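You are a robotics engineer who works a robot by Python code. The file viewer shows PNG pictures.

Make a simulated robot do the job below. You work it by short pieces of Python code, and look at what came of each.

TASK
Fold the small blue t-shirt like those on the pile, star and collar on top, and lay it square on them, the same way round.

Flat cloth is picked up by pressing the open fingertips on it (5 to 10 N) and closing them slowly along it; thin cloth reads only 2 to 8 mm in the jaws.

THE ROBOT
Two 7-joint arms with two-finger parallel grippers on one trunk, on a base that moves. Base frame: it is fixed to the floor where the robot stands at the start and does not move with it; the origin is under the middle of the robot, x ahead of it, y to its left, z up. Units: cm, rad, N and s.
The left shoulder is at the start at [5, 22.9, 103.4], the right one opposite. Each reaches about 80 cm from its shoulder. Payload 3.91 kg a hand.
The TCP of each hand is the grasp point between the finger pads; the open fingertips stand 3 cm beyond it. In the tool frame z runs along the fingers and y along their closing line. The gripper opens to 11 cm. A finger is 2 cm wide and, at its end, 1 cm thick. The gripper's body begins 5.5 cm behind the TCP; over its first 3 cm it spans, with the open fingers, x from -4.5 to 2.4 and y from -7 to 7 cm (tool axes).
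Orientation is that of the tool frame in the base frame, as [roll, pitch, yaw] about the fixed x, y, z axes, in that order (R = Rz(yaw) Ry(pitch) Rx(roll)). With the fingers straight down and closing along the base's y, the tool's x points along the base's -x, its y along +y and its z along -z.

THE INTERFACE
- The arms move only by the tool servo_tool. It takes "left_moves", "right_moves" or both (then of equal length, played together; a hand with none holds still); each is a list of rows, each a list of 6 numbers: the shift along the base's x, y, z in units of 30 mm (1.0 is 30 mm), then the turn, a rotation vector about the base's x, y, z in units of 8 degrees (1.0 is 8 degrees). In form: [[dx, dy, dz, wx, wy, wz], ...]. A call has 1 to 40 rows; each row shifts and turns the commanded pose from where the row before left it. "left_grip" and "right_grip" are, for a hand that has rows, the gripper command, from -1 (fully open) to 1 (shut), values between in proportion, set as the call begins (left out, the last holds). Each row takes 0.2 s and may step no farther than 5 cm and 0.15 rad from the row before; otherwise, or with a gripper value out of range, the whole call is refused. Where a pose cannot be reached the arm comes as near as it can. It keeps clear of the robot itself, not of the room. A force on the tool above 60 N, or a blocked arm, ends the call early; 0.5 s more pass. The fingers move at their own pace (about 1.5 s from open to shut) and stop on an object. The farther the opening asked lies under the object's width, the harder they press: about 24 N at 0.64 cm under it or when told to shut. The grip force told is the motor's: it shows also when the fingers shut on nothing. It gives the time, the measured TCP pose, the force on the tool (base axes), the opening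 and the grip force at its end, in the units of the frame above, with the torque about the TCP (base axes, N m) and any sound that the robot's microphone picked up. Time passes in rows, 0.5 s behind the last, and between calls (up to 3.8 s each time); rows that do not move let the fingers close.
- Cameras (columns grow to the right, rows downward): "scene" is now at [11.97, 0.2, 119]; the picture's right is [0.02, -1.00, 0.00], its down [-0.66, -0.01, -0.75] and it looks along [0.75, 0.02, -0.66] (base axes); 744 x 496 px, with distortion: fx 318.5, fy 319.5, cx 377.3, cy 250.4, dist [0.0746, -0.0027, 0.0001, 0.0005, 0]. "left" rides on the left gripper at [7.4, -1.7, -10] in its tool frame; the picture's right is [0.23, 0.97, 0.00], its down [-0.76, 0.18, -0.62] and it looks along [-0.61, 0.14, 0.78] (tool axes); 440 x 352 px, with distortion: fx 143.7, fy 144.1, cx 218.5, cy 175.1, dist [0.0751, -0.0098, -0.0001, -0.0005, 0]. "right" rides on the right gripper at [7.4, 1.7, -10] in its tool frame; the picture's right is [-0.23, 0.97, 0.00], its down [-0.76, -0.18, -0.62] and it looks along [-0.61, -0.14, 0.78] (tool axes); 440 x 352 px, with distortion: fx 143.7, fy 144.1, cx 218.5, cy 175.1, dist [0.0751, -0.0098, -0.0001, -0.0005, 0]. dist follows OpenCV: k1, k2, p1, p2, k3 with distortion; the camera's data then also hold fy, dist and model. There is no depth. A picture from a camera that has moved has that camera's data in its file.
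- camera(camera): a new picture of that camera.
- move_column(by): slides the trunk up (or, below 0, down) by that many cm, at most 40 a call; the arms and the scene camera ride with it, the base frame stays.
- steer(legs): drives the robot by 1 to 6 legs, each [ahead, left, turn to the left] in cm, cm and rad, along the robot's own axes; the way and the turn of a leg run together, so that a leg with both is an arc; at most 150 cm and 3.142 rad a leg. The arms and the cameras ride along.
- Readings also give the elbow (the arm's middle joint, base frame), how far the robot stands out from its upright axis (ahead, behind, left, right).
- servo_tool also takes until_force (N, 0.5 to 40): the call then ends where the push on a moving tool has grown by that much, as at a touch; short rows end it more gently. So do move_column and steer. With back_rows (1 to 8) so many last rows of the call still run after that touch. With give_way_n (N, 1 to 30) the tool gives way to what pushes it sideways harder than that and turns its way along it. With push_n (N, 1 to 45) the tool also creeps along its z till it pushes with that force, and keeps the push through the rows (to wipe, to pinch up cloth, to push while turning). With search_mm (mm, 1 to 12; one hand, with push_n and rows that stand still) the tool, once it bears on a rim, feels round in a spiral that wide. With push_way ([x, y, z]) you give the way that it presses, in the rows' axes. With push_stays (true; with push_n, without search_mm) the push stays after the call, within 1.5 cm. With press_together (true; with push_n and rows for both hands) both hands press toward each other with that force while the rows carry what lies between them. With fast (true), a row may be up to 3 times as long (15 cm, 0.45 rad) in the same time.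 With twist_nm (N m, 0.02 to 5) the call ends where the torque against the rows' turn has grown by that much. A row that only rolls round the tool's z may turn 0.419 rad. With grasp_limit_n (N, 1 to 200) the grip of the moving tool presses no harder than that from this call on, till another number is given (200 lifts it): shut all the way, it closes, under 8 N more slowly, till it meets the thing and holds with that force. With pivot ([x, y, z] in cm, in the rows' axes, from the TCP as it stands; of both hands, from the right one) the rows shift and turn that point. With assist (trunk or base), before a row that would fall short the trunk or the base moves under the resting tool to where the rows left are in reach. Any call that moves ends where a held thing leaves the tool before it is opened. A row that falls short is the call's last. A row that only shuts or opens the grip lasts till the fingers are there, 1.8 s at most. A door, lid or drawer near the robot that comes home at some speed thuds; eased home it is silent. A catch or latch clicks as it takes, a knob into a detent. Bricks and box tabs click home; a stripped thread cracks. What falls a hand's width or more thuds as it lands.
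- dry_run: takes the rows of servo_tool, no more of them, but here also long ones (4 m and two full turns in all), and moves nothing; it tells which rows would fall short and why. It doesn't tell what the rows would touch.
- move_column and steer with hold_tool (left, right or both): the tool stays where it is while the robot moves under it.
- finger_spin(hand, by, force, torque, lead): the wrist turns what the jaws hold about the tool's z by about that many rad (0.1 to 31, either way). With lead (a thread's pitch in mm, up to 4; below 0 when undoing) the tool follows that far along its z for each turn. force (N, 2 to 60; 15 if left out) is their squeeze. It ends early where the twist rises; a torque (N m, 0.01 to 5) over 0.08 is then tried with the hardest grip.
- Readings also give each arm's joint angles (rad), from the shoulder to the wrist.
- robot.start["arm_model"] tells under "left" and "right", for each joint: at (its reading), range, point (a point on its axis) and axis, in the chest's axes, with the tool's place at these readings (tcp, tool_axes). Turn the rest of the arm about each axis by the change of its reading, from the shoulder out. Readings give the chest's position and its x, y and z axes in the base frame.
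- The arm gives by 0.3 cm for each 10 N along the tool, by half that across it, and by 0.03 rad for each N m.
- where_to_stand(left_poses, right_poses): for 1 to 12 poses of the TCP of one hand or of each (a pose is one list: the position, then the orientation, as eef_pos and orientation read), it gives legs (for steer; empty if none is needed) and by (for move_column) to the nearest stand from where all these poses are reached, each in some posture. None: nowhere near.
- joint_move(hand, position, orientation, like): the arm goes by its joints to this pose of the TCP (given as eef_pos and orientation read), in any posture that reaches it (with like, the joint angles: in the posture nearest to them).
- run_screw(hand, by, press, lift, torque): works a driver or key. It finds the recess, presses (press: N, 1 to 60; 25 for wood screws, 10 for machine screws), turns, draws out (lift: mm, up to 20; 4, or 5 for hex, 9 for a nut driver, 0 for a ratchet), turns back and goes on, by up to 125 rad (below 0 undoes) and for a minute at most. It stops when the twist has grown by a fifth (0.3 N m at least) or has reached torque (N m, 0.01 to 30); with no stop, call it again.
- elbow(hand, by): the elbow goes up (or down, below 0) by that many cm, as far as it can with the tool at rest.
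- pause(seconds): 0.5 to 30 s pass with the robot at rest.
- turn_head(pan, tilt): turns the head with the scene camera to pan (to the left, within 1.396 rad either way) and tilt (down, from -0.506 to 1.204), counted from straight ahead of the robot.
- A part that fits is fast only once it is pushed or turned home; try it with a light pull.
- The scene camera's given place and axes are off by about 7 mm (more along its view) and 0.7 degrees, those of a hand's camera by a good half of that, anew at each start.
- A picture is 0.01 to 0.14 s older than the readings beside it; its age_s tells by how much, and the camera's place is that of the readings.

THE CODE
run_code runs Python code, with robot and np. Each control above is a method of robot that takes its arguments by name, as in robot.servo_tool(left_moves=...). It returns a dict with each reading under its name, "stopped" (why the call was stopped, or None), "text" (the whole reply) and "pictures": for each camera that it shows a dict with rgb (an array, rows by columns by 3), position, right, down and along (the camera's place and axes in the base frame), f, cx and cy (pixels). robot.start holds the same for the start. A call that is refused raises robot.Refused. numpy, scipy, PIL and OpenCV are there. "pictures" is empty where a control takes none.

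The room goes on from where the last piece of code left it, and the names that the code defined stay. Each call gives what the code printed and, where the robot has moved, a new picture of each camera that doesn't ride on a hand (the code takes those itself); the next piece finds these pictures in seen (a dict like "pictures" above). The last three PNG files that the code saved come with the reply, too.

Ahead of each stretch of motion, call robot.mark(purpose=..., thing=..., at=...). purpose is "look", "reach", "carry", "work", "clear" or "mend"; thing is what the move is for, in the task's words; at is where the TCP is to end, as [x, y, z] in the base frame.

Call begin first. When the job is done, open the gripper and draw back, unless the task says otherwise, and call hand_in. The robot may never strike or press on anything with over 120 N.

Request:
begin()

```text
The code runs in /workdir/runs/start0.
clock: 0.0
left_eef_pos: [43.45, 13.49, 94.72]
left_orientation: [-3.14, -0.005, 3.138]
left_force: [0.0, 0.0, 0.0]
left_torque: [0.0, 0.0, 0.0]
left_grip_width: 10.99
left_grip_force: 0.1
left_joint angles: [1.81, 0.651, -1.545, 1.803, 1.803, -1.693, 1.166]
left_elbow: [30.1, 40.09, 109.6]
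right_eef_pos: [38.59, -15.72, 98.25]
right_orientation: [3.138, 0.005, 3.131]
right_force: [0.0, 0.0, 0.0]
right_torque: [0.0, 0.0, 0.0]
right_grip_width: 10.99
right_grip_force: 0.1
right_joint angles: [1.948, 0.771, -1.553, 1.977, -1.213, 1.712, -1.899]
right_elbow: [26.89, -43.1, 112.18]
trunk travel left (down, up): [-25.4, 24.9]
robot x, y, heading: [0.09, -0.19, 0.0]
stands out: [48.0, 30.0, 46.0, 49.0]
chest position: [0.01, -0.0, 103.46]
chest axes: [[1.0, 0.0, 0.0], [0.0, 1.0, 0.0], [0.0, 0.0, 1.0]]
head pan, tilt: [0.023, 0.719]
at 0 s; pictures: scene
```

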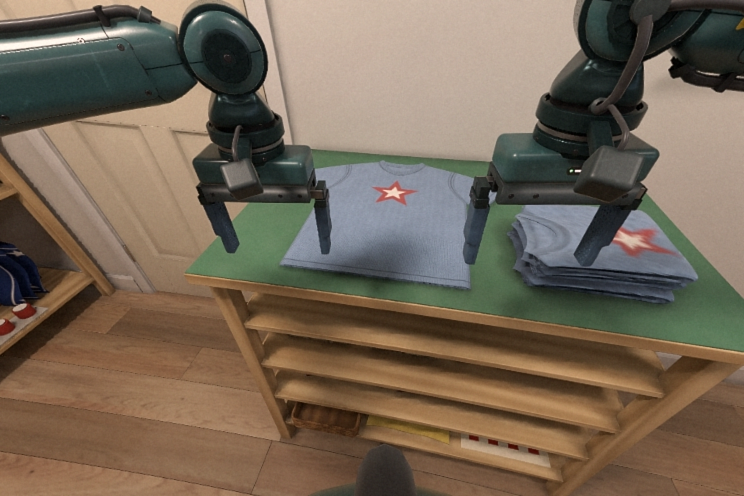

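```python
from PIL import Image
import cv2, os
print(os.getcwd())
print(robot.start.keys())
P={}
for c in ['scene','left','right']:
    r=robot.camera(camera=c)
    p=r['pictures'][c]; P[c]=p
    print(c,{k:v for k,v in p.items() if k!='rgb'})
    im=Image.fromarray(p['rgb']); im=im.resize((im.width*2,im.height*2),Image.LANCZOS); im.save(c+'0.png')
print(robot.start['arm_model'])
```

```text
/workdir/runs/start0
dict_keys(['stopped', 'text', 'clock', 'left_eef_pos', 'left_orientation', 'left_force', 'left_torque', 'left_grip_width', 'left_grip_force', 'left_joint angles', 'left_elbow', 'right_eef_pos', 'right_orientation', 'right_force', 'right_torque', 'right_grip_width', 'right_grip_force', 'right_joint angles', 'right_elbow', 'trunk travel left (down, up)', 'robot x, y, heading', 'stands out', 'chest position', 'chest axes', 'head pan, tilt', 'pictures', 'arm_model'])
scene {'position': array([ 11.97,   0.2 , 119.  ]), 'right': array([ 0.0227, -0.9997,  0.    ]), 'down': array([-0.6583, -0.015 , -0.7526]), 'along': array([ 0.7524,  0.0171, -0.6585]), 'f': 318.5, 'cx': 377.3, 'cy': 250.4, 'fy': 319.5, 'dist': array([ 0.0746, -0.0027,  0.0001,  0.0005,  0.    ]), 'model': 'radial', 'age_s': 0.021}
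left {'position': array([ 36.01,  11.65, 104.8 ]), 'right': array([-2.235e-01,  9.747e-01,  7.000e-04]), 'down': array([0.7657, 0.1751, 0.6188]), 'along': array([ 0.603 ,  0.139 , -0.7856]), 'f': 143.7, 'cx': 218.5, 'cy': 175.1, 'fy': 144.1, 'dist': array([ 0.0751, -0.0098, -0.0001, -0.0005,  0.    ]), 'model': 'radial', 'age_s': 0.038}
right {'position': array([ 31.27, -14.03, 108.31]), 'right': array([0.237 , 0.9715, 0.0068]), 'down': array([ 0.7558, -0.1888,  0.6269]), 'along': array([ 0.6104, -0.1435, -0.7791]), 'f': 143.7, 'cx': 218.5, 'cy': 175.1, 'fy': 144.1, 'dist': array([ 0.0751, -0.0098, -0.0001, -0.0005,  0.    ]), 'model': 'radial', 'age_s': 0.037}
{'left': {'at': [1.80991, 0.65136, -1.54392, 1.8031, 1.80275, -1.69332, 1.16536], 'range': [[-1.15192, 2.96706], [-0.40143, 2.56563], [-2.56563, 2.56563], [0.03491, 2.51327], [-2.86234, 2.86234], [-2.00713, 2.00713], [-3.00197, 3.00197]], 'point': [[5.0, 16.46, 0.0], [5.0, 22.9, 0.0], [12.19, 28.54, 1.75], [30.12, 40.1, 6.18], [35.62, 32.15, 7.79], [43.55, 13.52, 10.27], [43.52, 13.51, 4.77]], 'axis': [[0.0, -1.0, 0.0], [-0.2368, 0.0, 0.9716], [-0.7727, -0.6062, -0.1883], [0.2525, -0.0214, -0.9674], [-0.3888, 0.9132, -0.1217], [-0.9204, -0.391, 0.006], [0.0058, 0.0018, 1.0]], 'slides': [False, False, False, False, False, False, False], 'tcp': [43.44, 13.49, -8.73], 'tool_axes': [[-1.0, 0.0037, 0.0058], [0.0037, 1.0, -0.0018], [-0.0058, -0.0018, -1.0]]}, 'right': {'at': [1.94779, 0.77196, -1.55387, 1.97693, -1.21353, 1.71164, -1.89805], 'range': [[-1.15192, 2.96706], [-0.40143, 2.56563], [-2.56563, 2.56563], [0.03491, 2.51327], [-2.86234, 2.86234], [-2.00713, 2.00713], [-3.00197, 3.00197]], 'point': [[5.0, -16.46, 0.0], [5.0, -22.9, 0.0], [11.2, -29.39, 2.45], [26.94, -43.09, 8.72], [31.81, -34.84, 10.82], [38.47,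 -15.8, 13.8], [38.5, -15.77, 8.3]], 'axis': [[0.0, -1.0, 0.0], [0.3681, 0.0, -0.9298], [0.6662, -0.6976, 0.2637], [-0.379, -0.0121, 0.9253], [0.3268, 0.9337, 0.1461], [-0.9436, 0.3309, -0.0042], [0.0059, 0.004, -1.0]], 'slides': [False, False, False, False, False, False, False], 'tcp': [38.58, -15.72, -5.2], 'tool_axes': [[-0.9999, 0.01, -0.0059], [0.01, 0.9999, 0.0041], [0.0059, 0.004, -1.0]]}}
at 0 s; pictures: scene0.png, left0.png, right0.png
```

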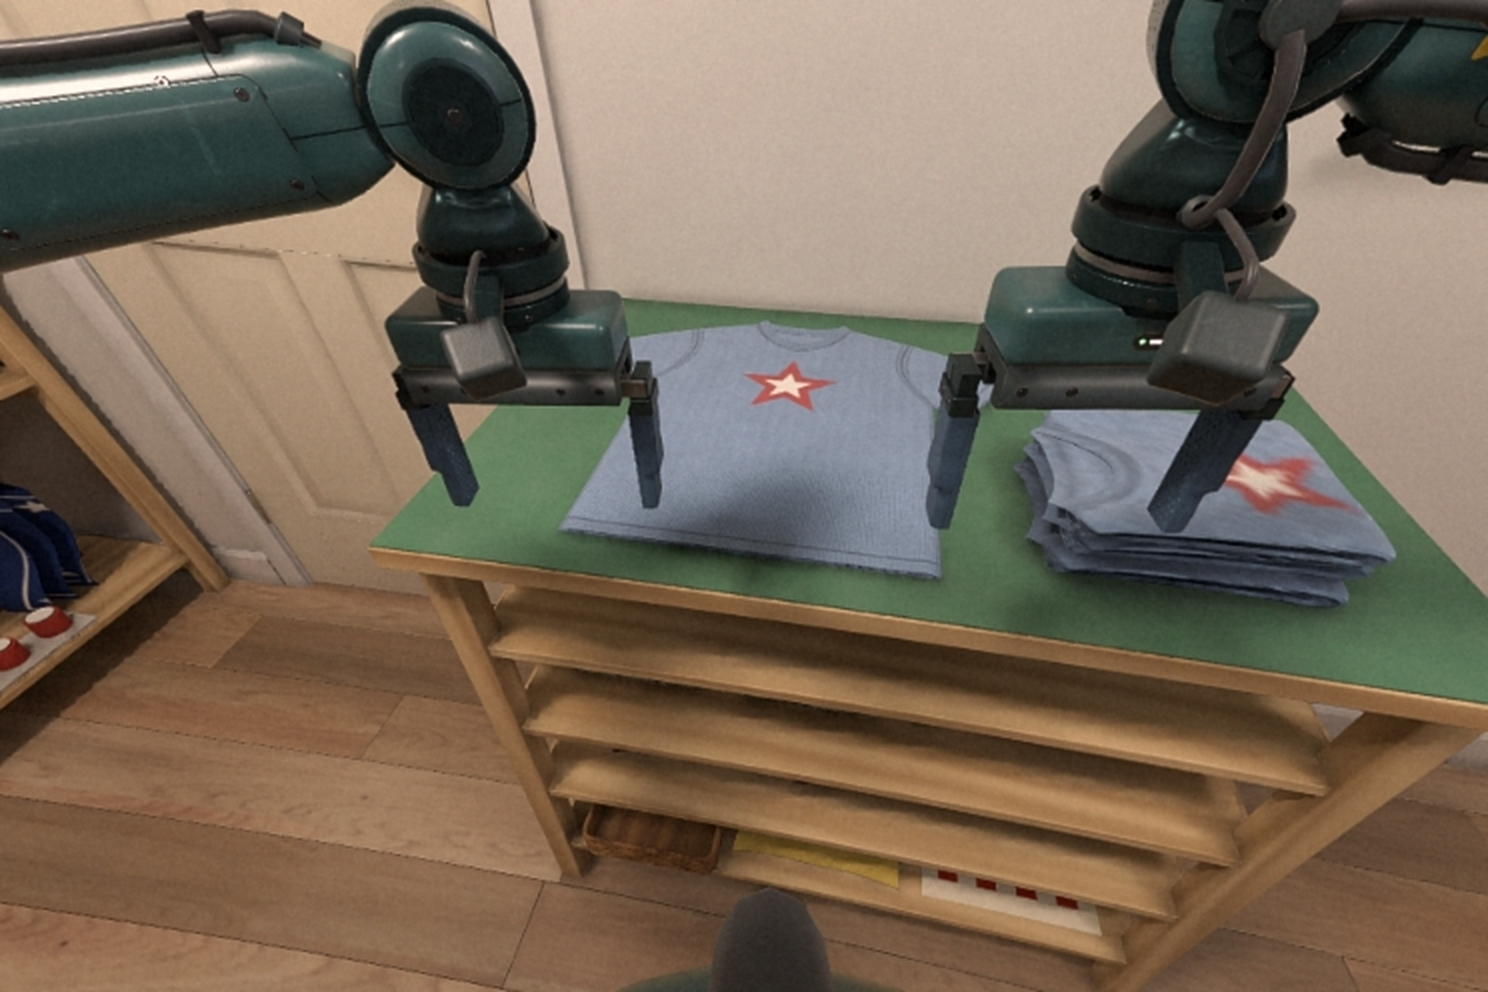

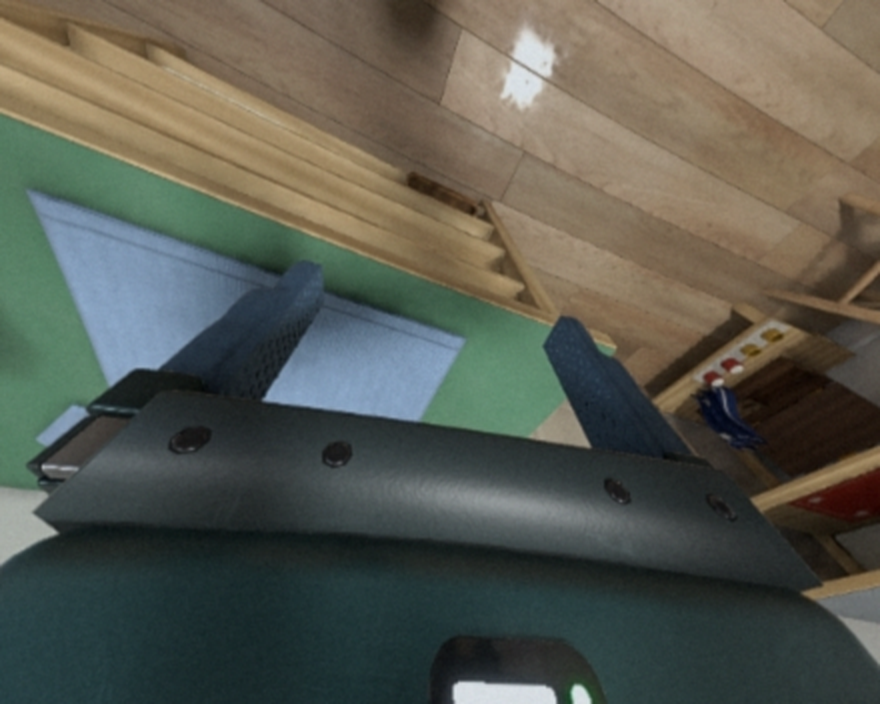

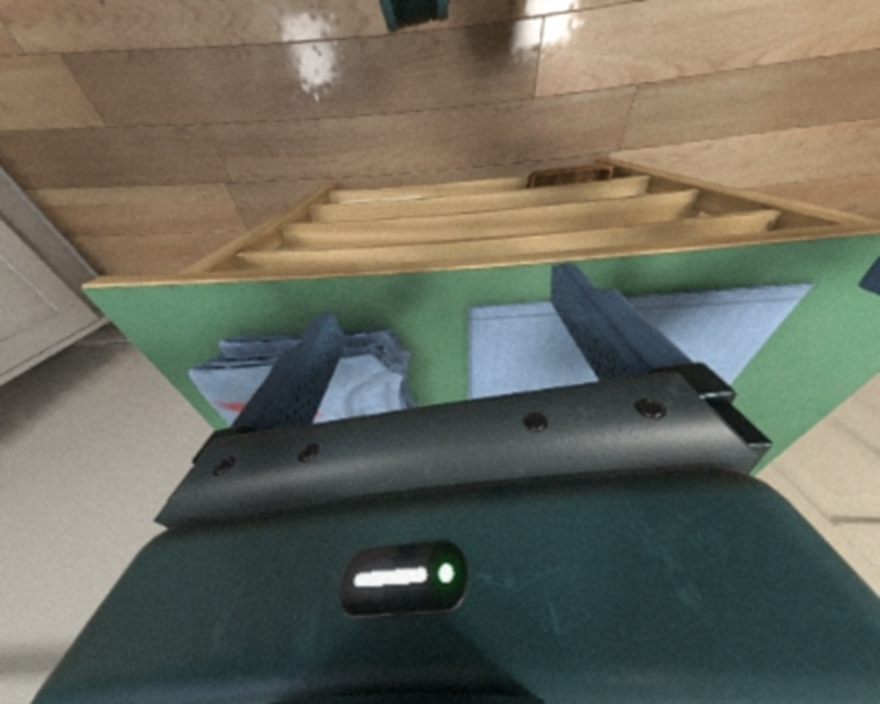

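```python
def ray(p,u,v):
    K=np.array([[p['f'],0,p['cx']],[0,p['fy'],p['cy']],[0,0,1]])
    x=cv2.undistortPointsIter(np.array([[[u,v]]],float),K,np.array(p['dist']),None,None,(3,100,1e-9))[0,0]
    d=x[0]*np.array(p['right'])+x[1]*np.array(p['down'])+np.array(p['along'])
    return np.array(p['position'],float),d/np.linalg.norm(d)
def onz(p,u,v,z):
    o,d=ray(p,u,v); return o+d*(z-o[2])/d[2]
def tri(obs):
    A=np.zeros((3,3));b=np.zeros(3);R=[]
    for p,u,v in obs:
        o,d=ray(p,u,v);M=np.eye(3)-np.outer(d,d);A+=M;b+=M@o;R.append((o,M))
    X=np.linalg.solve(A,b);return X,[round(np.linalg.norm(M@(X-o)),2) for o,M in R]
def proj(p,X):
    X=np.asarray(X,float)-p['position']
    z=X@p['along'];x=X@p['right']/z;y=X@p['down']/z
    k1,k2,p1,p2,k3=p['dist'];r2=x*x+y*y;s=1+k1*r2+k2*r2*r2+k3*r2**3
    xd=x*s+2*p1*x*y+p2*(r2+2*x*x);yd=y*s+p1*(r2+2*y*y)+2*p2*x*y
    return np.stack([p['f']*xd+p['cx'],p['fy']*yd+p['cy']],-1)
h=lambda u:(u-0.5)/2
def T(**k): return tri([(P[c],h(u),h(v)) for c,(u,v) in k.items()])
print(T(scene=(560,529),left=(465,339),right=(812,285)))
print(T(scene=(941,577),left=(26,190),right=(470,307)))
print(T(scene=(370,547),left=(615,345)))
print('pile corner',T(scene=(1395,556),right=(189,371)))
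print('pile corner low',T(scene=(1348,600),right=(220,342)))
im=Image.fromarray(P['scene']['rgb']).crop((490,180,720,320)).resize((1380,840),Image.BICUBIC); im.save('a.png')
im=Image.fromarray(P['right']['rgb']).crop((70,140,230,230)).resize((1280,720),Image.BICUBIC); im.save('b.png')
```

```text
(array([53.34626255, 18.61116738, 79.88103179]), [np.float64(0.54), np.float64(0.34), np.float64(0.87)])
(array([ 47.00387983, -14.06596073,  81.18321155]), [np.float64(0.48), np.float64(0.22), np.float64(0.46)])
(array([49.71311022, 33.34227337, 80.49351656]), [np.float64(0.26), np.float64(0.26)])
pile corner (array([ 45.19735641, -42.57678244,  85.98670234]), [np.float64(0.15), np.float64(0.15)])
pile corner low (array([ 45.28883627, -42.45377985,  81.20997638]), [np.float64(0.11), np.float64(0.11)])
at 0 s; pictures: a.png, b.png
```

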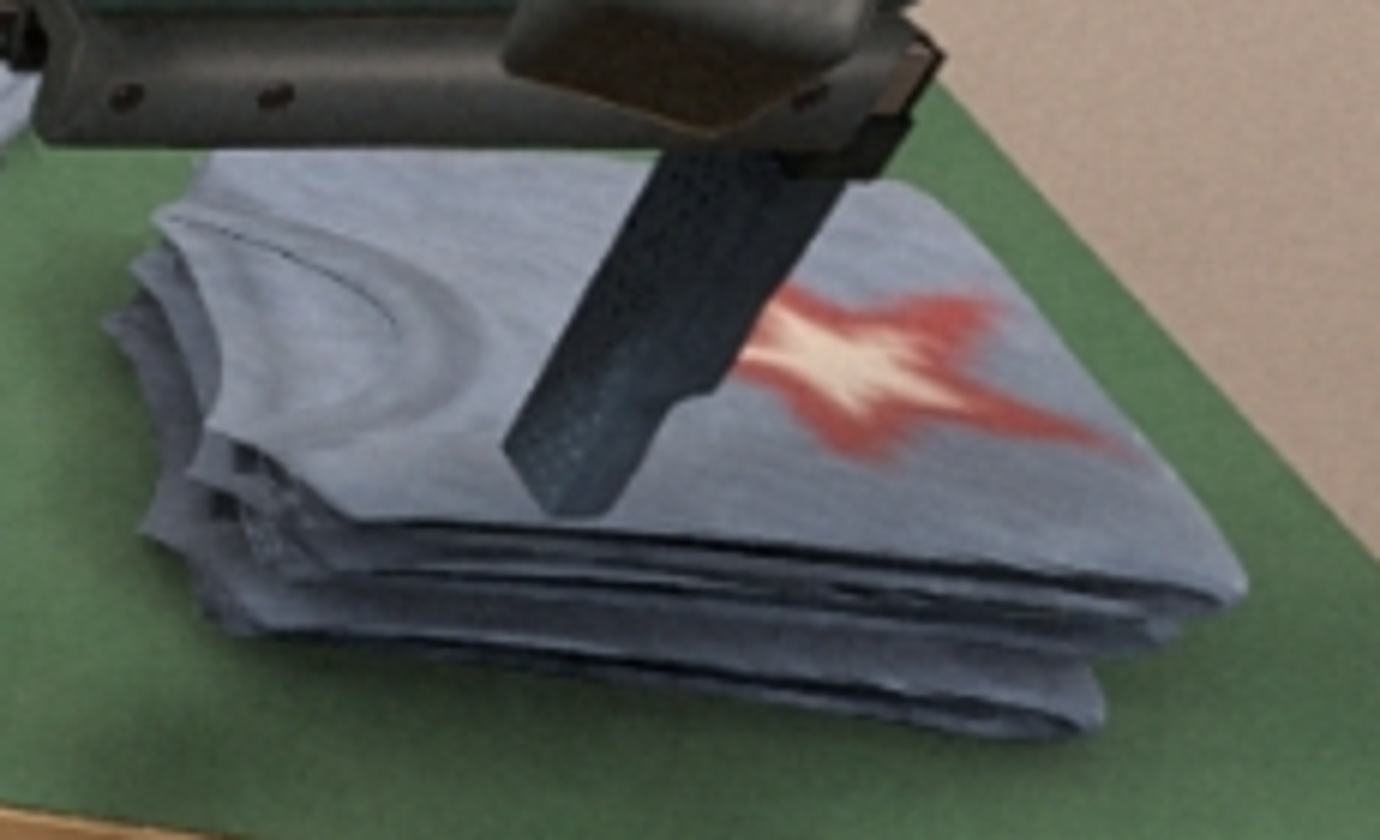

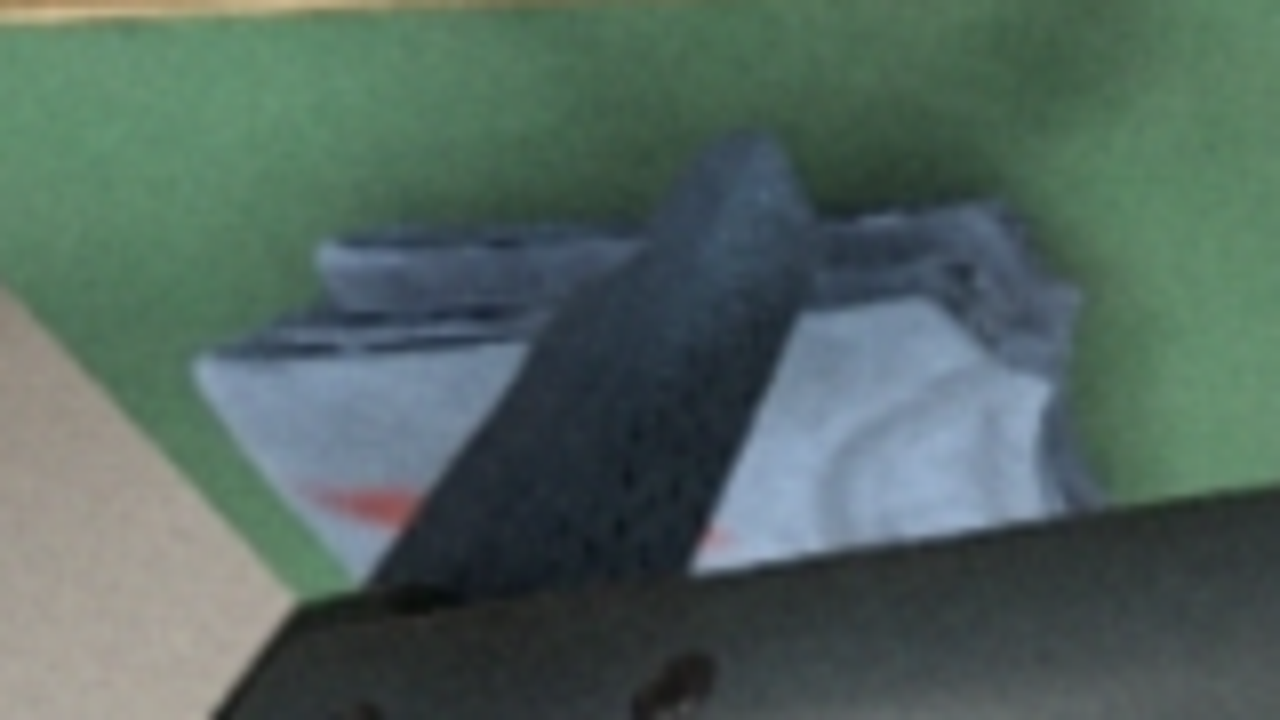

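```python
from PIL import ImageDraw
def ortho(p,z,x0=35,x1=100,y0=-60,y1=45,s=12,name='o.png',grid=5):
    xs=x1-(np.arange(int((x1-x0)*s))+.5)/s; ys=y1-(np.arange(int((y1-y0)*s))+.5)/s
    X,Y=np.meshgrid(xs,ys,indexing='ij')
    uv=proj(p,np.stack([X,Y,np.full_like(X,z)],-1)).astype(np.float32)
    im=Image.fromarray(cv2.remap(p['rgb'],uv[...,0],uv[...,1],cv2.INTER_CUBIC))
    d=ImageDraw.Draw(im,'RGBA')
    for x in range(int(np.ceil(x0/grid)*grid),int(x1)+1,grid):
        d.line([(0,(x1-x)*s),(im.width,(x1-x)*s)],fill=(255,255,0,60)); d.text((2,(x1-x)*s),str(x),fill=(255,255,0,255))
    for y in range(int(np.ceil(y0/grid)*grid),int(y1)+1,grid):
        d.line([((y1-y)*s,0),((y1-y)*s,im.height)],fill=(255,255,0,60)); d.text(((y1-y)*s+2,2),str(y),fill=(255,255,0,255))
    im.save(name); return im
ortho(P['scene'],80.6,x1=105,name='a.png',s=13)
ortho(P['scene'],86,35,75,-55,-10,s=20,name='b.png')
```

```text
at 0 s; pictures: a.png, b.png
```

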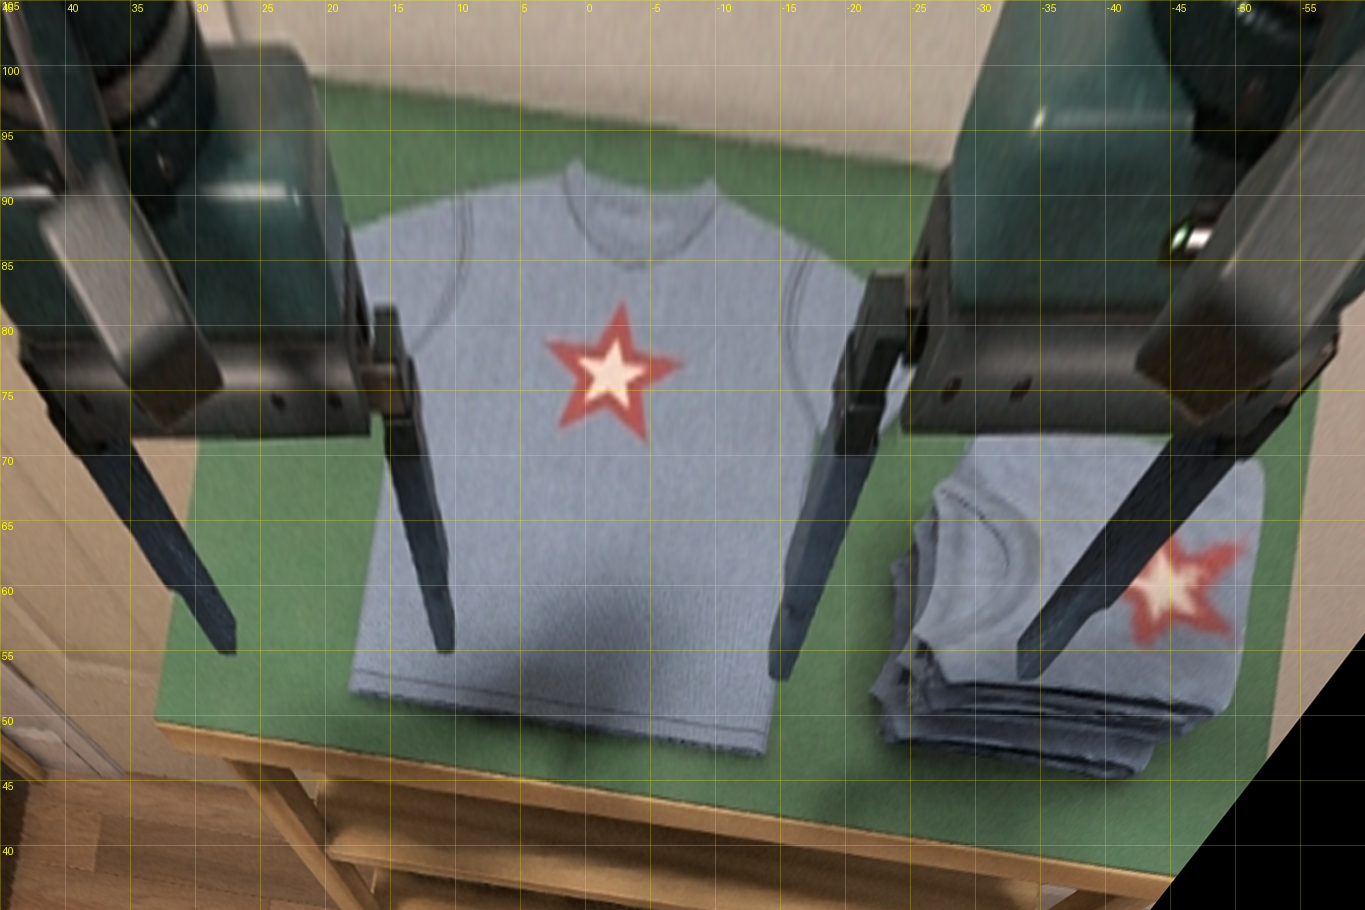

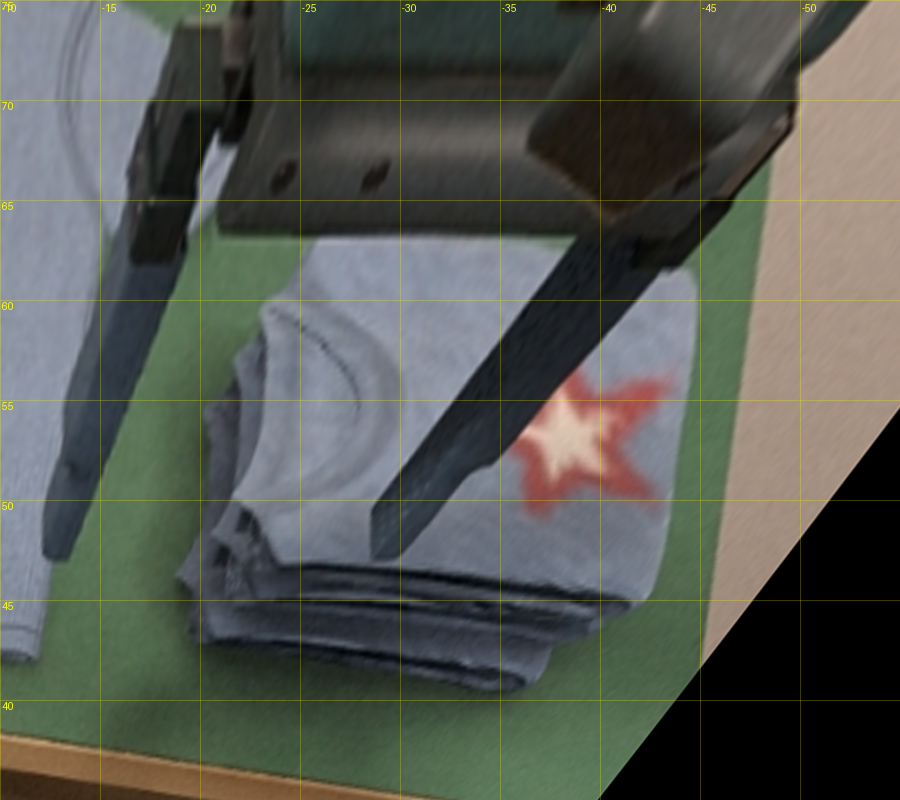

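```python
def avg(c,n=6):
    ps=[robot.camera(camera=c)['pictures'][c] for i in range(n)]
    p=dict(ps[-1]); p['rgb']=np.mean([q['rgb'].astype(float) for q in ps],0).round().astype(np.uint8); return p
def crop(p,box,s,name,gain=1):
    a=np.clip(p['rgb'].astype(float)*gain,0,255).astype(np.uint8)
    im=Image.fromarray(a).crop(box); im=im.resize((int(im.width*s),int(im.height*s)),Image.BICUBIC); im.save(name)
for c in P: P[c]=avg(c)
crop(P['scene'],(270,240,480,300),7,'a.png',1.5)
crop(P['scene'],(310,150,500,220),7,'b.png',1.3)
crop(P['left'],(0,80,250,240),6,'c.png',1.1)
```

```text
at 0 s; pictures: a.png, b.png, c.png
```

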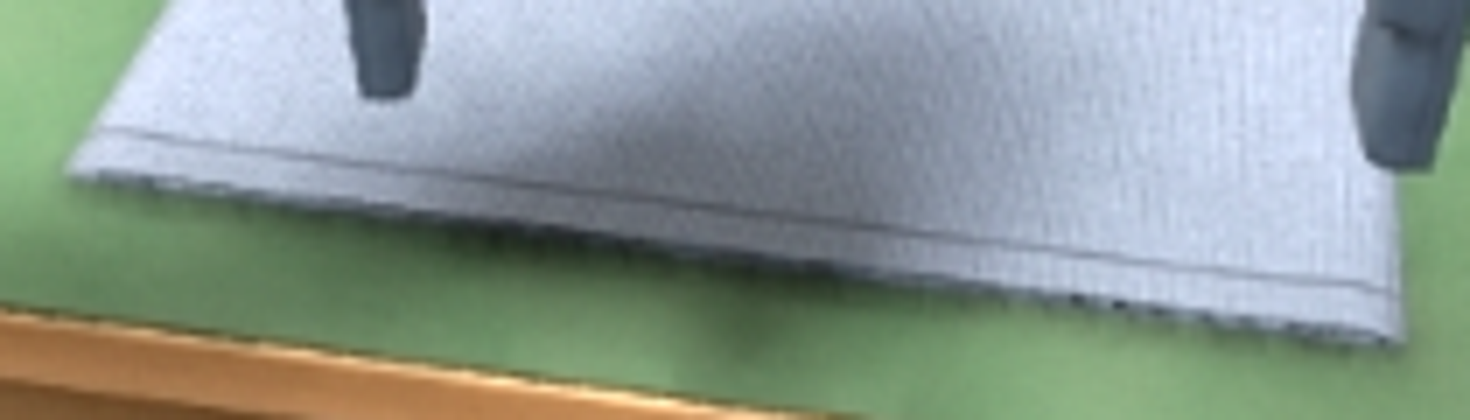

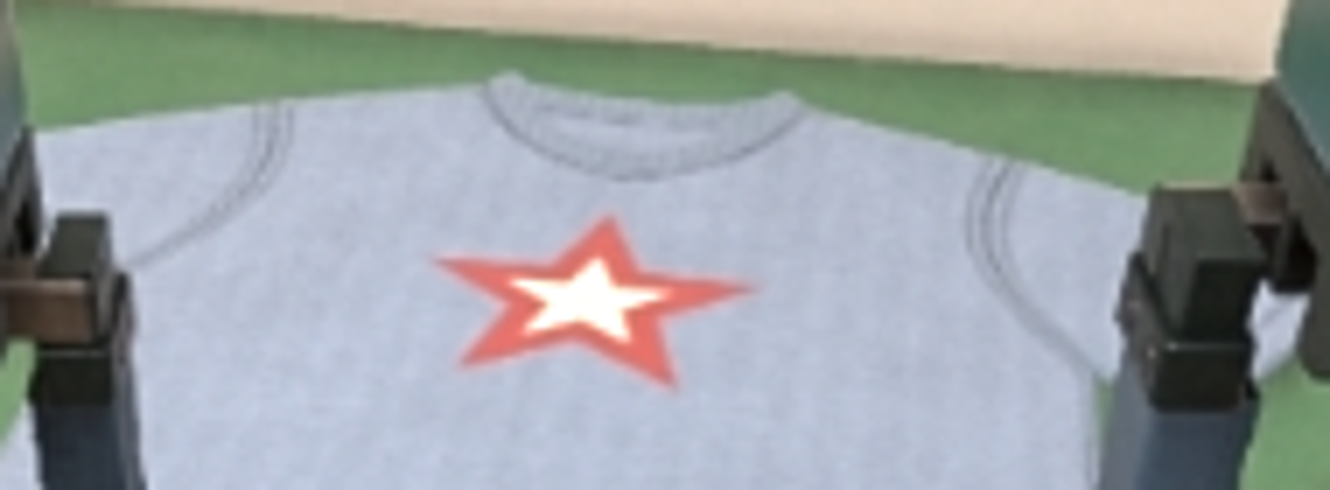

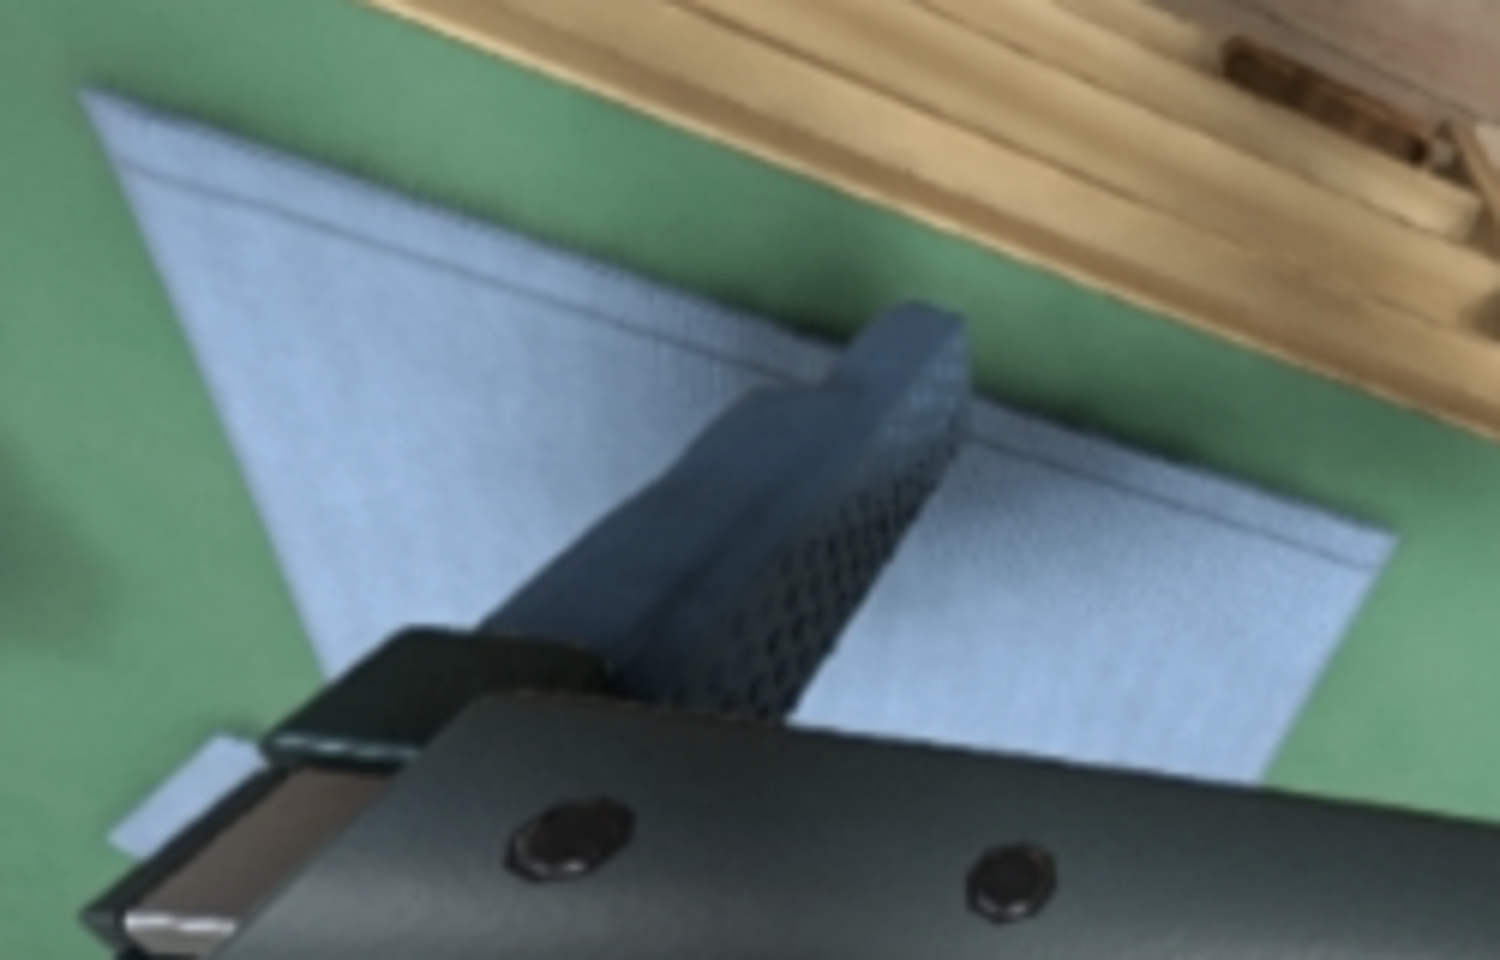

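```python
np.set_printoptions(precision=2,suppress=True,linewidth=150)
S=P['scene']
print('base thing',[onz(P['right'],207,14,z) for z in (0,10,20,40,60)])
print('floor at top of right pic',[onz(P['right'],u,0,0) for u in (100,150,250,300,350)])
print('floor at top of left pic',[onz(P['left'],u,0,0) for u in (100,150,200,250,300,350)])
print('leg foot L',onz(S,h(572),h(877),0),onz(P['left'],h(484),h(200),0),onz(P['right'],h(605),h(162),0))
print('leg foot R',onz(P['right'],h(330),h(186),0))
zt=80.3
for nm,uv in dict(FL=(370,547),F2=(900,621),F3=(1480,705),B1=(630,299),B2=(970,323),L2=(500,405),R1=(1300,398),R2=(1480,590)).items(): print(nm,onz(S,h(uv[0]),h(uv[1]),zt))
print('FR corner',onz(P['right'],h(82),h(287),zt))
for uv in [(107,838),(220,735),(78,88),(1396,540)]: print('left cam',onz(P['left'],uv[0]/6-.5,80+uv[1]/6-.5,80.5))
ortho(P['right'],0,0,70,-50,50,s=8,name='a.png')
ortho(P['left'],80.5,40,90,-35,40,s=12,name='b.png')
ortho(P['right'],80.5,30,80,-60,40,s=12,name='c.png')
```

```text
base thing [array([ 16.45, -15.43,   0.  ]), array([ 17.82, -15.3 ,  10.  ]), array([ 19.19, -15.17,  20.  ]), array([ 21.92, -14.91,  40.  ]), array([ 24.66, -14.65,  60.  ])]
floor at top of right pic [array([  1.97, -62.58,   0.  ]), array([  6.64, -40.17,   0.  ]), array([17.34,  5.42,  0.  ]), array([23.33, 28.05,  0.  ]), array([29.54, 50.29,  0.  ])]
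floor at top of left pic [array([ 30.77, -44.17,   0.  ]), array([ 25.08, -22.61,   0.  ]), array([19.63, -0.62,  0.  ]), array([14.58, 21.59,  0.  ]), array([ 9.98, 43.74,  0.  ]), array([ 5.75, 65.59,  0.  ])]
leg foot L [52.44 31.67  0.  ] [52.67 31.04  0.  ] [56.32 33.8   0.  ]
leg foot R [ 41.42 -51.54   0.  ]
FL [49.7  33.17 80.3 ]
F2 [ 42.75 -10.05  80.3 ]
F3 [ 37.62 -45.33  80.3 ]
B1 [99.38 20.01 80.3 ]
B2 [ 92.65 -26.48  80.3 ]
L2 [71.55 29.57 80.3 ]
R1 [ 74.17 -56.44  80.3 ]
R2 [ 47.43 -52.92  80.3 ]
FR corner [ 36.97 -51.17  80.3 ]
left cam [ 79.52 -29.94  80.5 ]
left cam [ 71.58 -22.95  80.5 ]
left cam [ 47.15 -15.05  80.5 ]
left cam [52.58 18.4  80.5 ]
at 0 s; pictures: a.png, b.png, c.png
```

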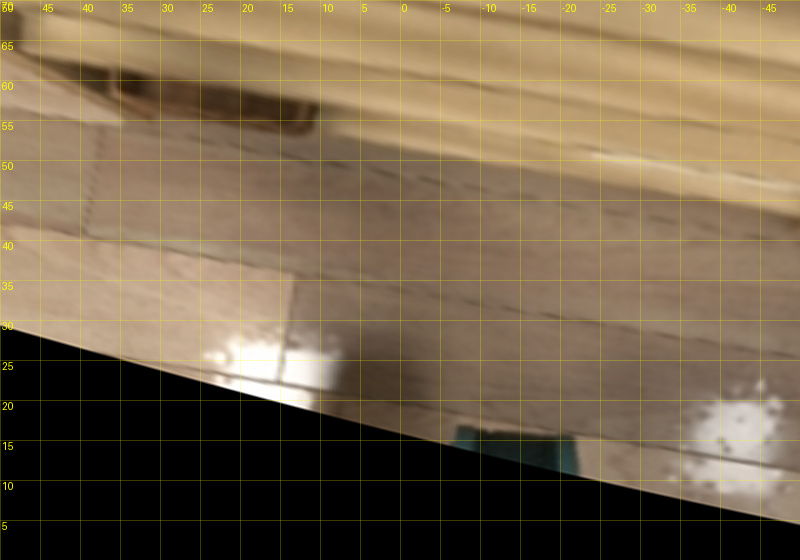

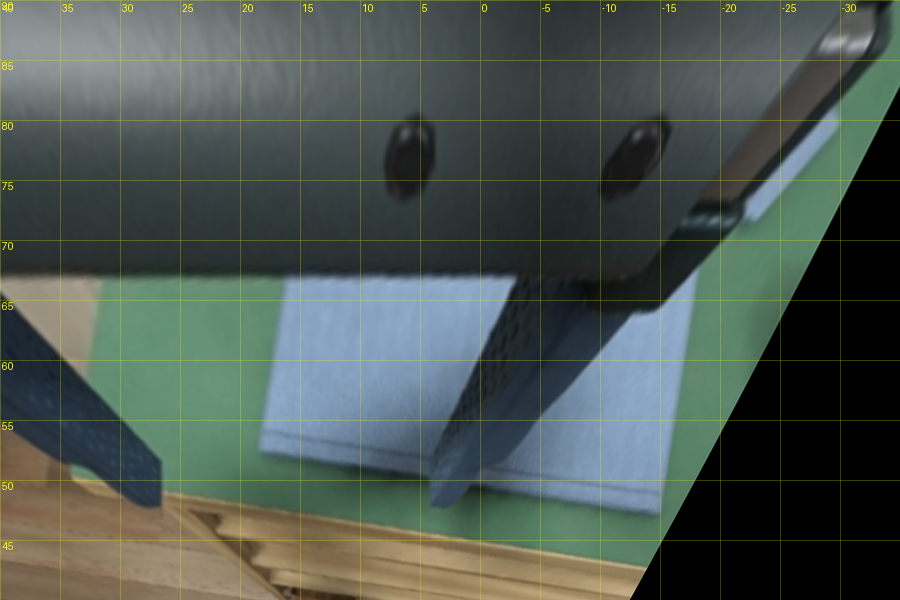

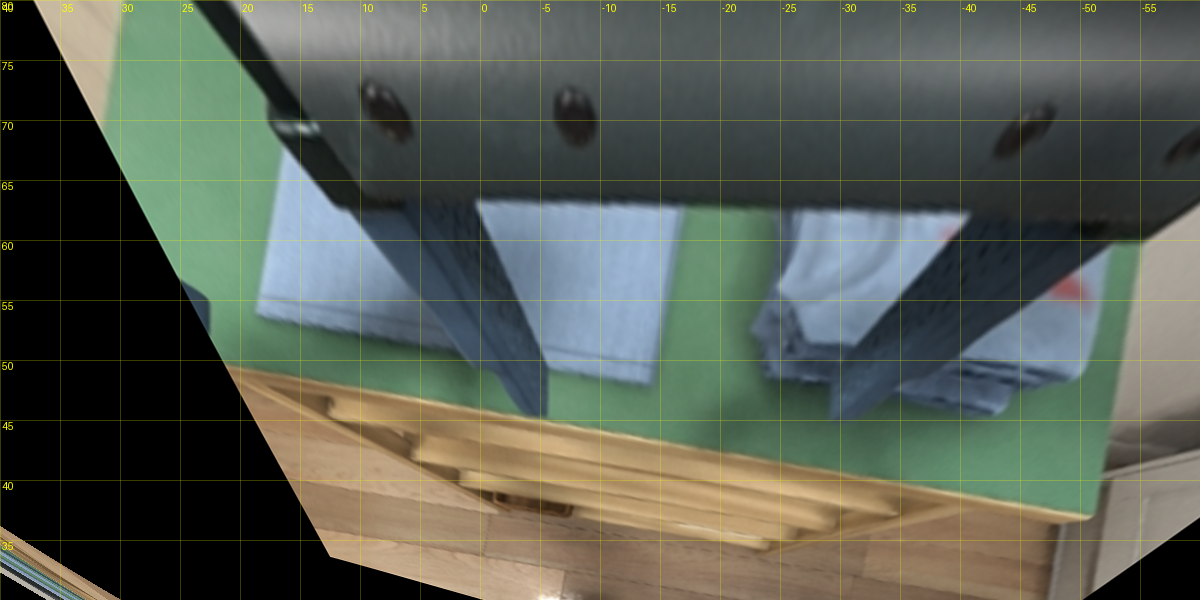

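```python
from scipy.spatial.transform import Rotation as Rot, Slerp
from scipy.optimize import least_squares
AM=robot.start['arm_model']
def fk(hand,q,allp=False):
    m=AM[hand];R=np.eye(3);t=np.zeros(3);pts=[]
    for i in range(7):
        p=np.array(m['point'][i]);a=np.array(m['axis'][i]);a=a/np.linalg.norm(a)
        pts.append(R@p+t)
        Ri=Rot.from_rotvec(a*(q[i]-m['at'][i])).as_matrix()
        t=R@(p-Ri@p)+t;R=R@Ri
    out=(R@np.array(m['tcp'])+t, R@np.array(m['tool_axes']).T)
    return out+(np.array(pts),) if allp else out
TH=np.radians(-8.75); O=np.array([44.95,2.9,0]); RT=Rot.from_euler('z',TH).as_matrix()
def W(a,b,z): return O+RT@np.array([a,b,z])
def TB(X): return RT.T@(np.asarray(X,float)-O)
R0=np.diag([-1.,1,-1])
def ori(yaw=0,fa=0,fb=0):
    # yaw (deg, table frame); the fingers lean so that they point to +a by fa and to +b by fb degrees
    return RT@Rot.from_rotvec(np.radians([fb,-fa,0])).as_matrix()@Rot.from_euler('z',yaw,degrees=True).as_matrix()@R0
def tcp(a,b,z,R): return W(a,b,z)-3*R[:,2]     # from the fingertips' middle
def ik(hand,X,R,stand,q0,zc=103.46):
    Rb=Rot.from_euler('z',np.radians(stand[2])+TH).as_matrix();pb=W(stand[0],stand[1],zc)
    Xc=Rb.T@(X-pb);Rc=Rb.T@R;rg=np.array(AM[hand]['range'])
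    def f(q):
        p,r=fk(hand,q);return np.r_[p-Xc,30*Rot.from_matrix(r@Rc.T).as_rotvec(),0.15*(q-q0)]
    s=least_squares(f,np.clip(q0,rg[:,0]+.06,rg[:,1]-.06),bounds=(rg[:,0]+.05,rg[:,1]-.05))
    pts=fk(hand,s.x,True)[2]
    return s.x,np.linalg.norm(s.fun[:6]),TB(Rb@pts[3]+pb),TB(Rb@pts[5]+pb)
qL=np.array(AM['left']['at']);qR=np.array(AM['right']['at'])
print(TB([0,0,0]))
for st in [(-31,6,8.75),(-29,12,8.75),(-30,12,20),(-31,14,20)]:
    print(st)
    for t in (20,30):
        R=ori(0,t);print(' R',t,*ik('right',tcp(43,8.3,80.5,R),R,st,qR))
    R=ori(0,0);print(' L',*ik('left',tcp(6.7,8.3,80.5,R),R,st,qL))
R=ori(0,20);R2=ori(0,0)
print(robot.where_to_stand(left_poses=[list(tcp(6.7,8.3,80.5,R2))+list(Rot.from_matrix(R2).as_euler('xyz'))],right_poses=[list(tcp(43,8.3,80.5,R))+list(Rot.from_matrix(R).as_euler('xyz'))])['text'])
```

```text
[-43.99  -9.7    0.  ]
(-31, 6, 8.75)
 R 20 [ 1.55 -0.18 -1.82  0.13 -1.5   1.18 -2.65] 1.5467774689418305 [  6.1   -3.99 102.25] [ 33.82   7.58 101.06]
 R 30 [ 1.58 -0.01 -1.87  0.55 -1.68  1.04 -2.33] 0.007830281473324688 [  7.73  -9.06 103.29] [31.99  8.29 99.55]
 L [ 1.62  0.18 -1.65  1.76  1.61 -1.49  1.43] 0.0005961322570164175 [  0.39  37.59 104.87] [  6.7   8.3 102.5]
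(-29, 12, 8.75)
 R 20 [ 1.61  0.16 -1.8   0.67 -1.59  1.19 -2.44] 0.005831890290622985 [ 10.43  -8.08 104.11] [ 35.47   8.29 101.17]
 R 30 [ 1.63  0.28 -1.85  0.98 -1.81  1.05 -2.17] 0.0025014828003367146 [ 10.4  -11.97 104.67] [32.    8.3  99.55]
 L [ 1.63 -0.   -1.65  1.68  1.62 -1.48  1.53] 0.0007675461553881655 [  3.37  38.07 105.  ] [  6.7   8.3 102.5]
(-30, 12, 20)
 R 20 [ 1.64  0.54 -1.81  1.   -1.67  1.2  -2.27] 0.002337614350207951 [ 13.32 -11.66 104.98] [ 35.47   8.3  101.17]
 R 30 [ 1.65  0.62 -1.85  1.23 -1.9   1.1  -2.05] 0.001341035298431095 [ 12.88 -14.24 105.03] [32.    8.3  99.55]
 L [ 1.63 -0.23 -1.65  1.46  1.64 -1.48  1.34] 0.0010720876873102029 [ -2.15  36.92 104.99] [  6.7   8.3 102.5]
(-31, 14, 20)
 R 20 [ 1.64  0.56 -1.81  0.97 -1.66  1.19 -2.33] 0.0025394042869097853 [ 12.22 -10.4  104.84] [ 35.47   8.3  101.17]
 R 30 [ 1.65  0.65 -1.85  1.2  -1.88  1.08 -2.11] 0.0013979579460136008 [ 11.67 -13.19 104.92] [32.    8.3  99.55]
 L [ 1.63 -0.3  -1.65  1.35  1.65 -1.48  1.3 ] 0.0013358133478437678 [ -3.11  36.61 104.93] [  6.7   8.3 102.5]
legs: [[15.0, 7.5, 0.0], [0.0, 0.0, 0.524]]
by: 10.0
at 0 s; pictures: scene
```

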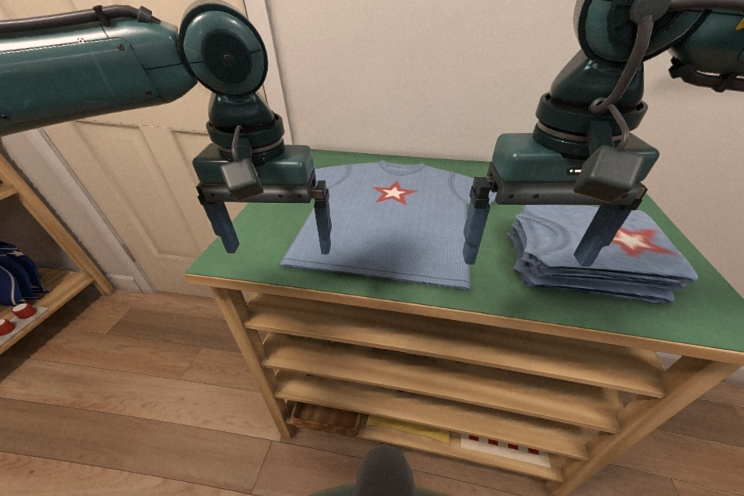

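```python
P0=dict(P)
robot.mark(purpose='reach',thing='small blue t-shirt',at=[float(v) for v in W(6.7,8.6,83.5)])
r=robot.steer(legs=[[18.1,19.3,0.0]])
print(r['text'])
P1={c:avg(c) for c in ['scene','left','right']}
def orthoT(p,z,a0=-5,a1=55,b0=-58,b1=35,s=14,name='o.png',grid=5,gain=1.0):
    xs=a1-(np.arange(int((a1-a0)*s))+.5)/s; ys=b1-(np.arange(int((b1-b0)*s))+.5)/s
    X,Y=np.meshgrid(xs,ys,indexing='ij')
    Q=np.stack([X,Y,np.full_like(X,z)],-1)@RT.T+O
    uv=proj(p,Q).astype(np.float32)
    uv[(Q-p['position'])@p['along']<0.3*np.linalg.norm(Q-p['position'],axis=-1)]=-100
    im=Image.fromarray(np.clip(cv2.remap(p['rgb'],uv[...,0],uv[...,1],cv2.INTER_CUBIC)*float(gain),0,255).astype(np.uint8))
    d=ImageDraw.Draw(im,'RGBA')
    for x in range(int(np.ceil(a0/grid)*grid),int(a1)+1,grid):
        d.line([(0,(a1-x)*s),(im.width,(a1-x)*s)],fill=(255,255,0,60)); d.text((2,(a1-x)*s),str(x),fill=(255,255,0,255))
    for y in range(int(np.ceil(b0/grid)*grid),int(b1)+1,grid):
        d.line([((b1-y)*s,0),((b1-y)*s,im.height)],fill=(255,255,0,60)); d.text(((b1-y)*s+2,2),str(y),fill=(255,255,0,255))
    im.save(name); return im
orthoT(P1['scene'],80.6,name='a.png'); orthoT(P0['scene'],80.6,name='b.png'); orthoT(P1['right'],80.6,name='c.png')
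```

```text
clock: 2.4
left_eef_pos: [61.85, 32.18, 94.75]
left_orientation: [-3.14, -0.005, 3.132]
left_force: [0.0, -0.1, 0.1]
left_torque: [0.01, 0.0, 0.01]
left_grip_width: 10.99
left_grip_force: 0.1
left_joint angles: [1.81, 0.651, -1.545, 1.803, 1.803, -1.693, 1.166]
left_elbow: [48.62, 58.91, 109.59]
right_eef_pos: [56.85, 3.0, 98.26]
right_orientation: [3.138, 0.005, 3.128]
right_force: [0.0, -0.1, -0.2]
right_torque: [0.01, 0.0, -0.01]
right_grip_width: 10.99
right_grip_force: 0.0
right_joint angles: [1.948, 0.771, -1.553, 1.977, -1.213, 1.712, -1.899]
right_elbow: [45.09, -24.3, 112.18]
trunk travel left (down, up): [-25.5, 24.8]
robot x, y, heading: [18.48, 18.77, -0.004]
stands out: [48.0, 30.0, 46.0, 49.0]
chest position: [18.34, 18.89, 103.45]
chest axes: [[1.0, -0.0045, 0.0002], [0.0045, 1.0, 0.0003], [-0.0002, -0.0003, 1.0]]
head pan, tilt: [0.023, 0.719]
at 2 s; pictures: scene, a.png, b.png, c.png
```

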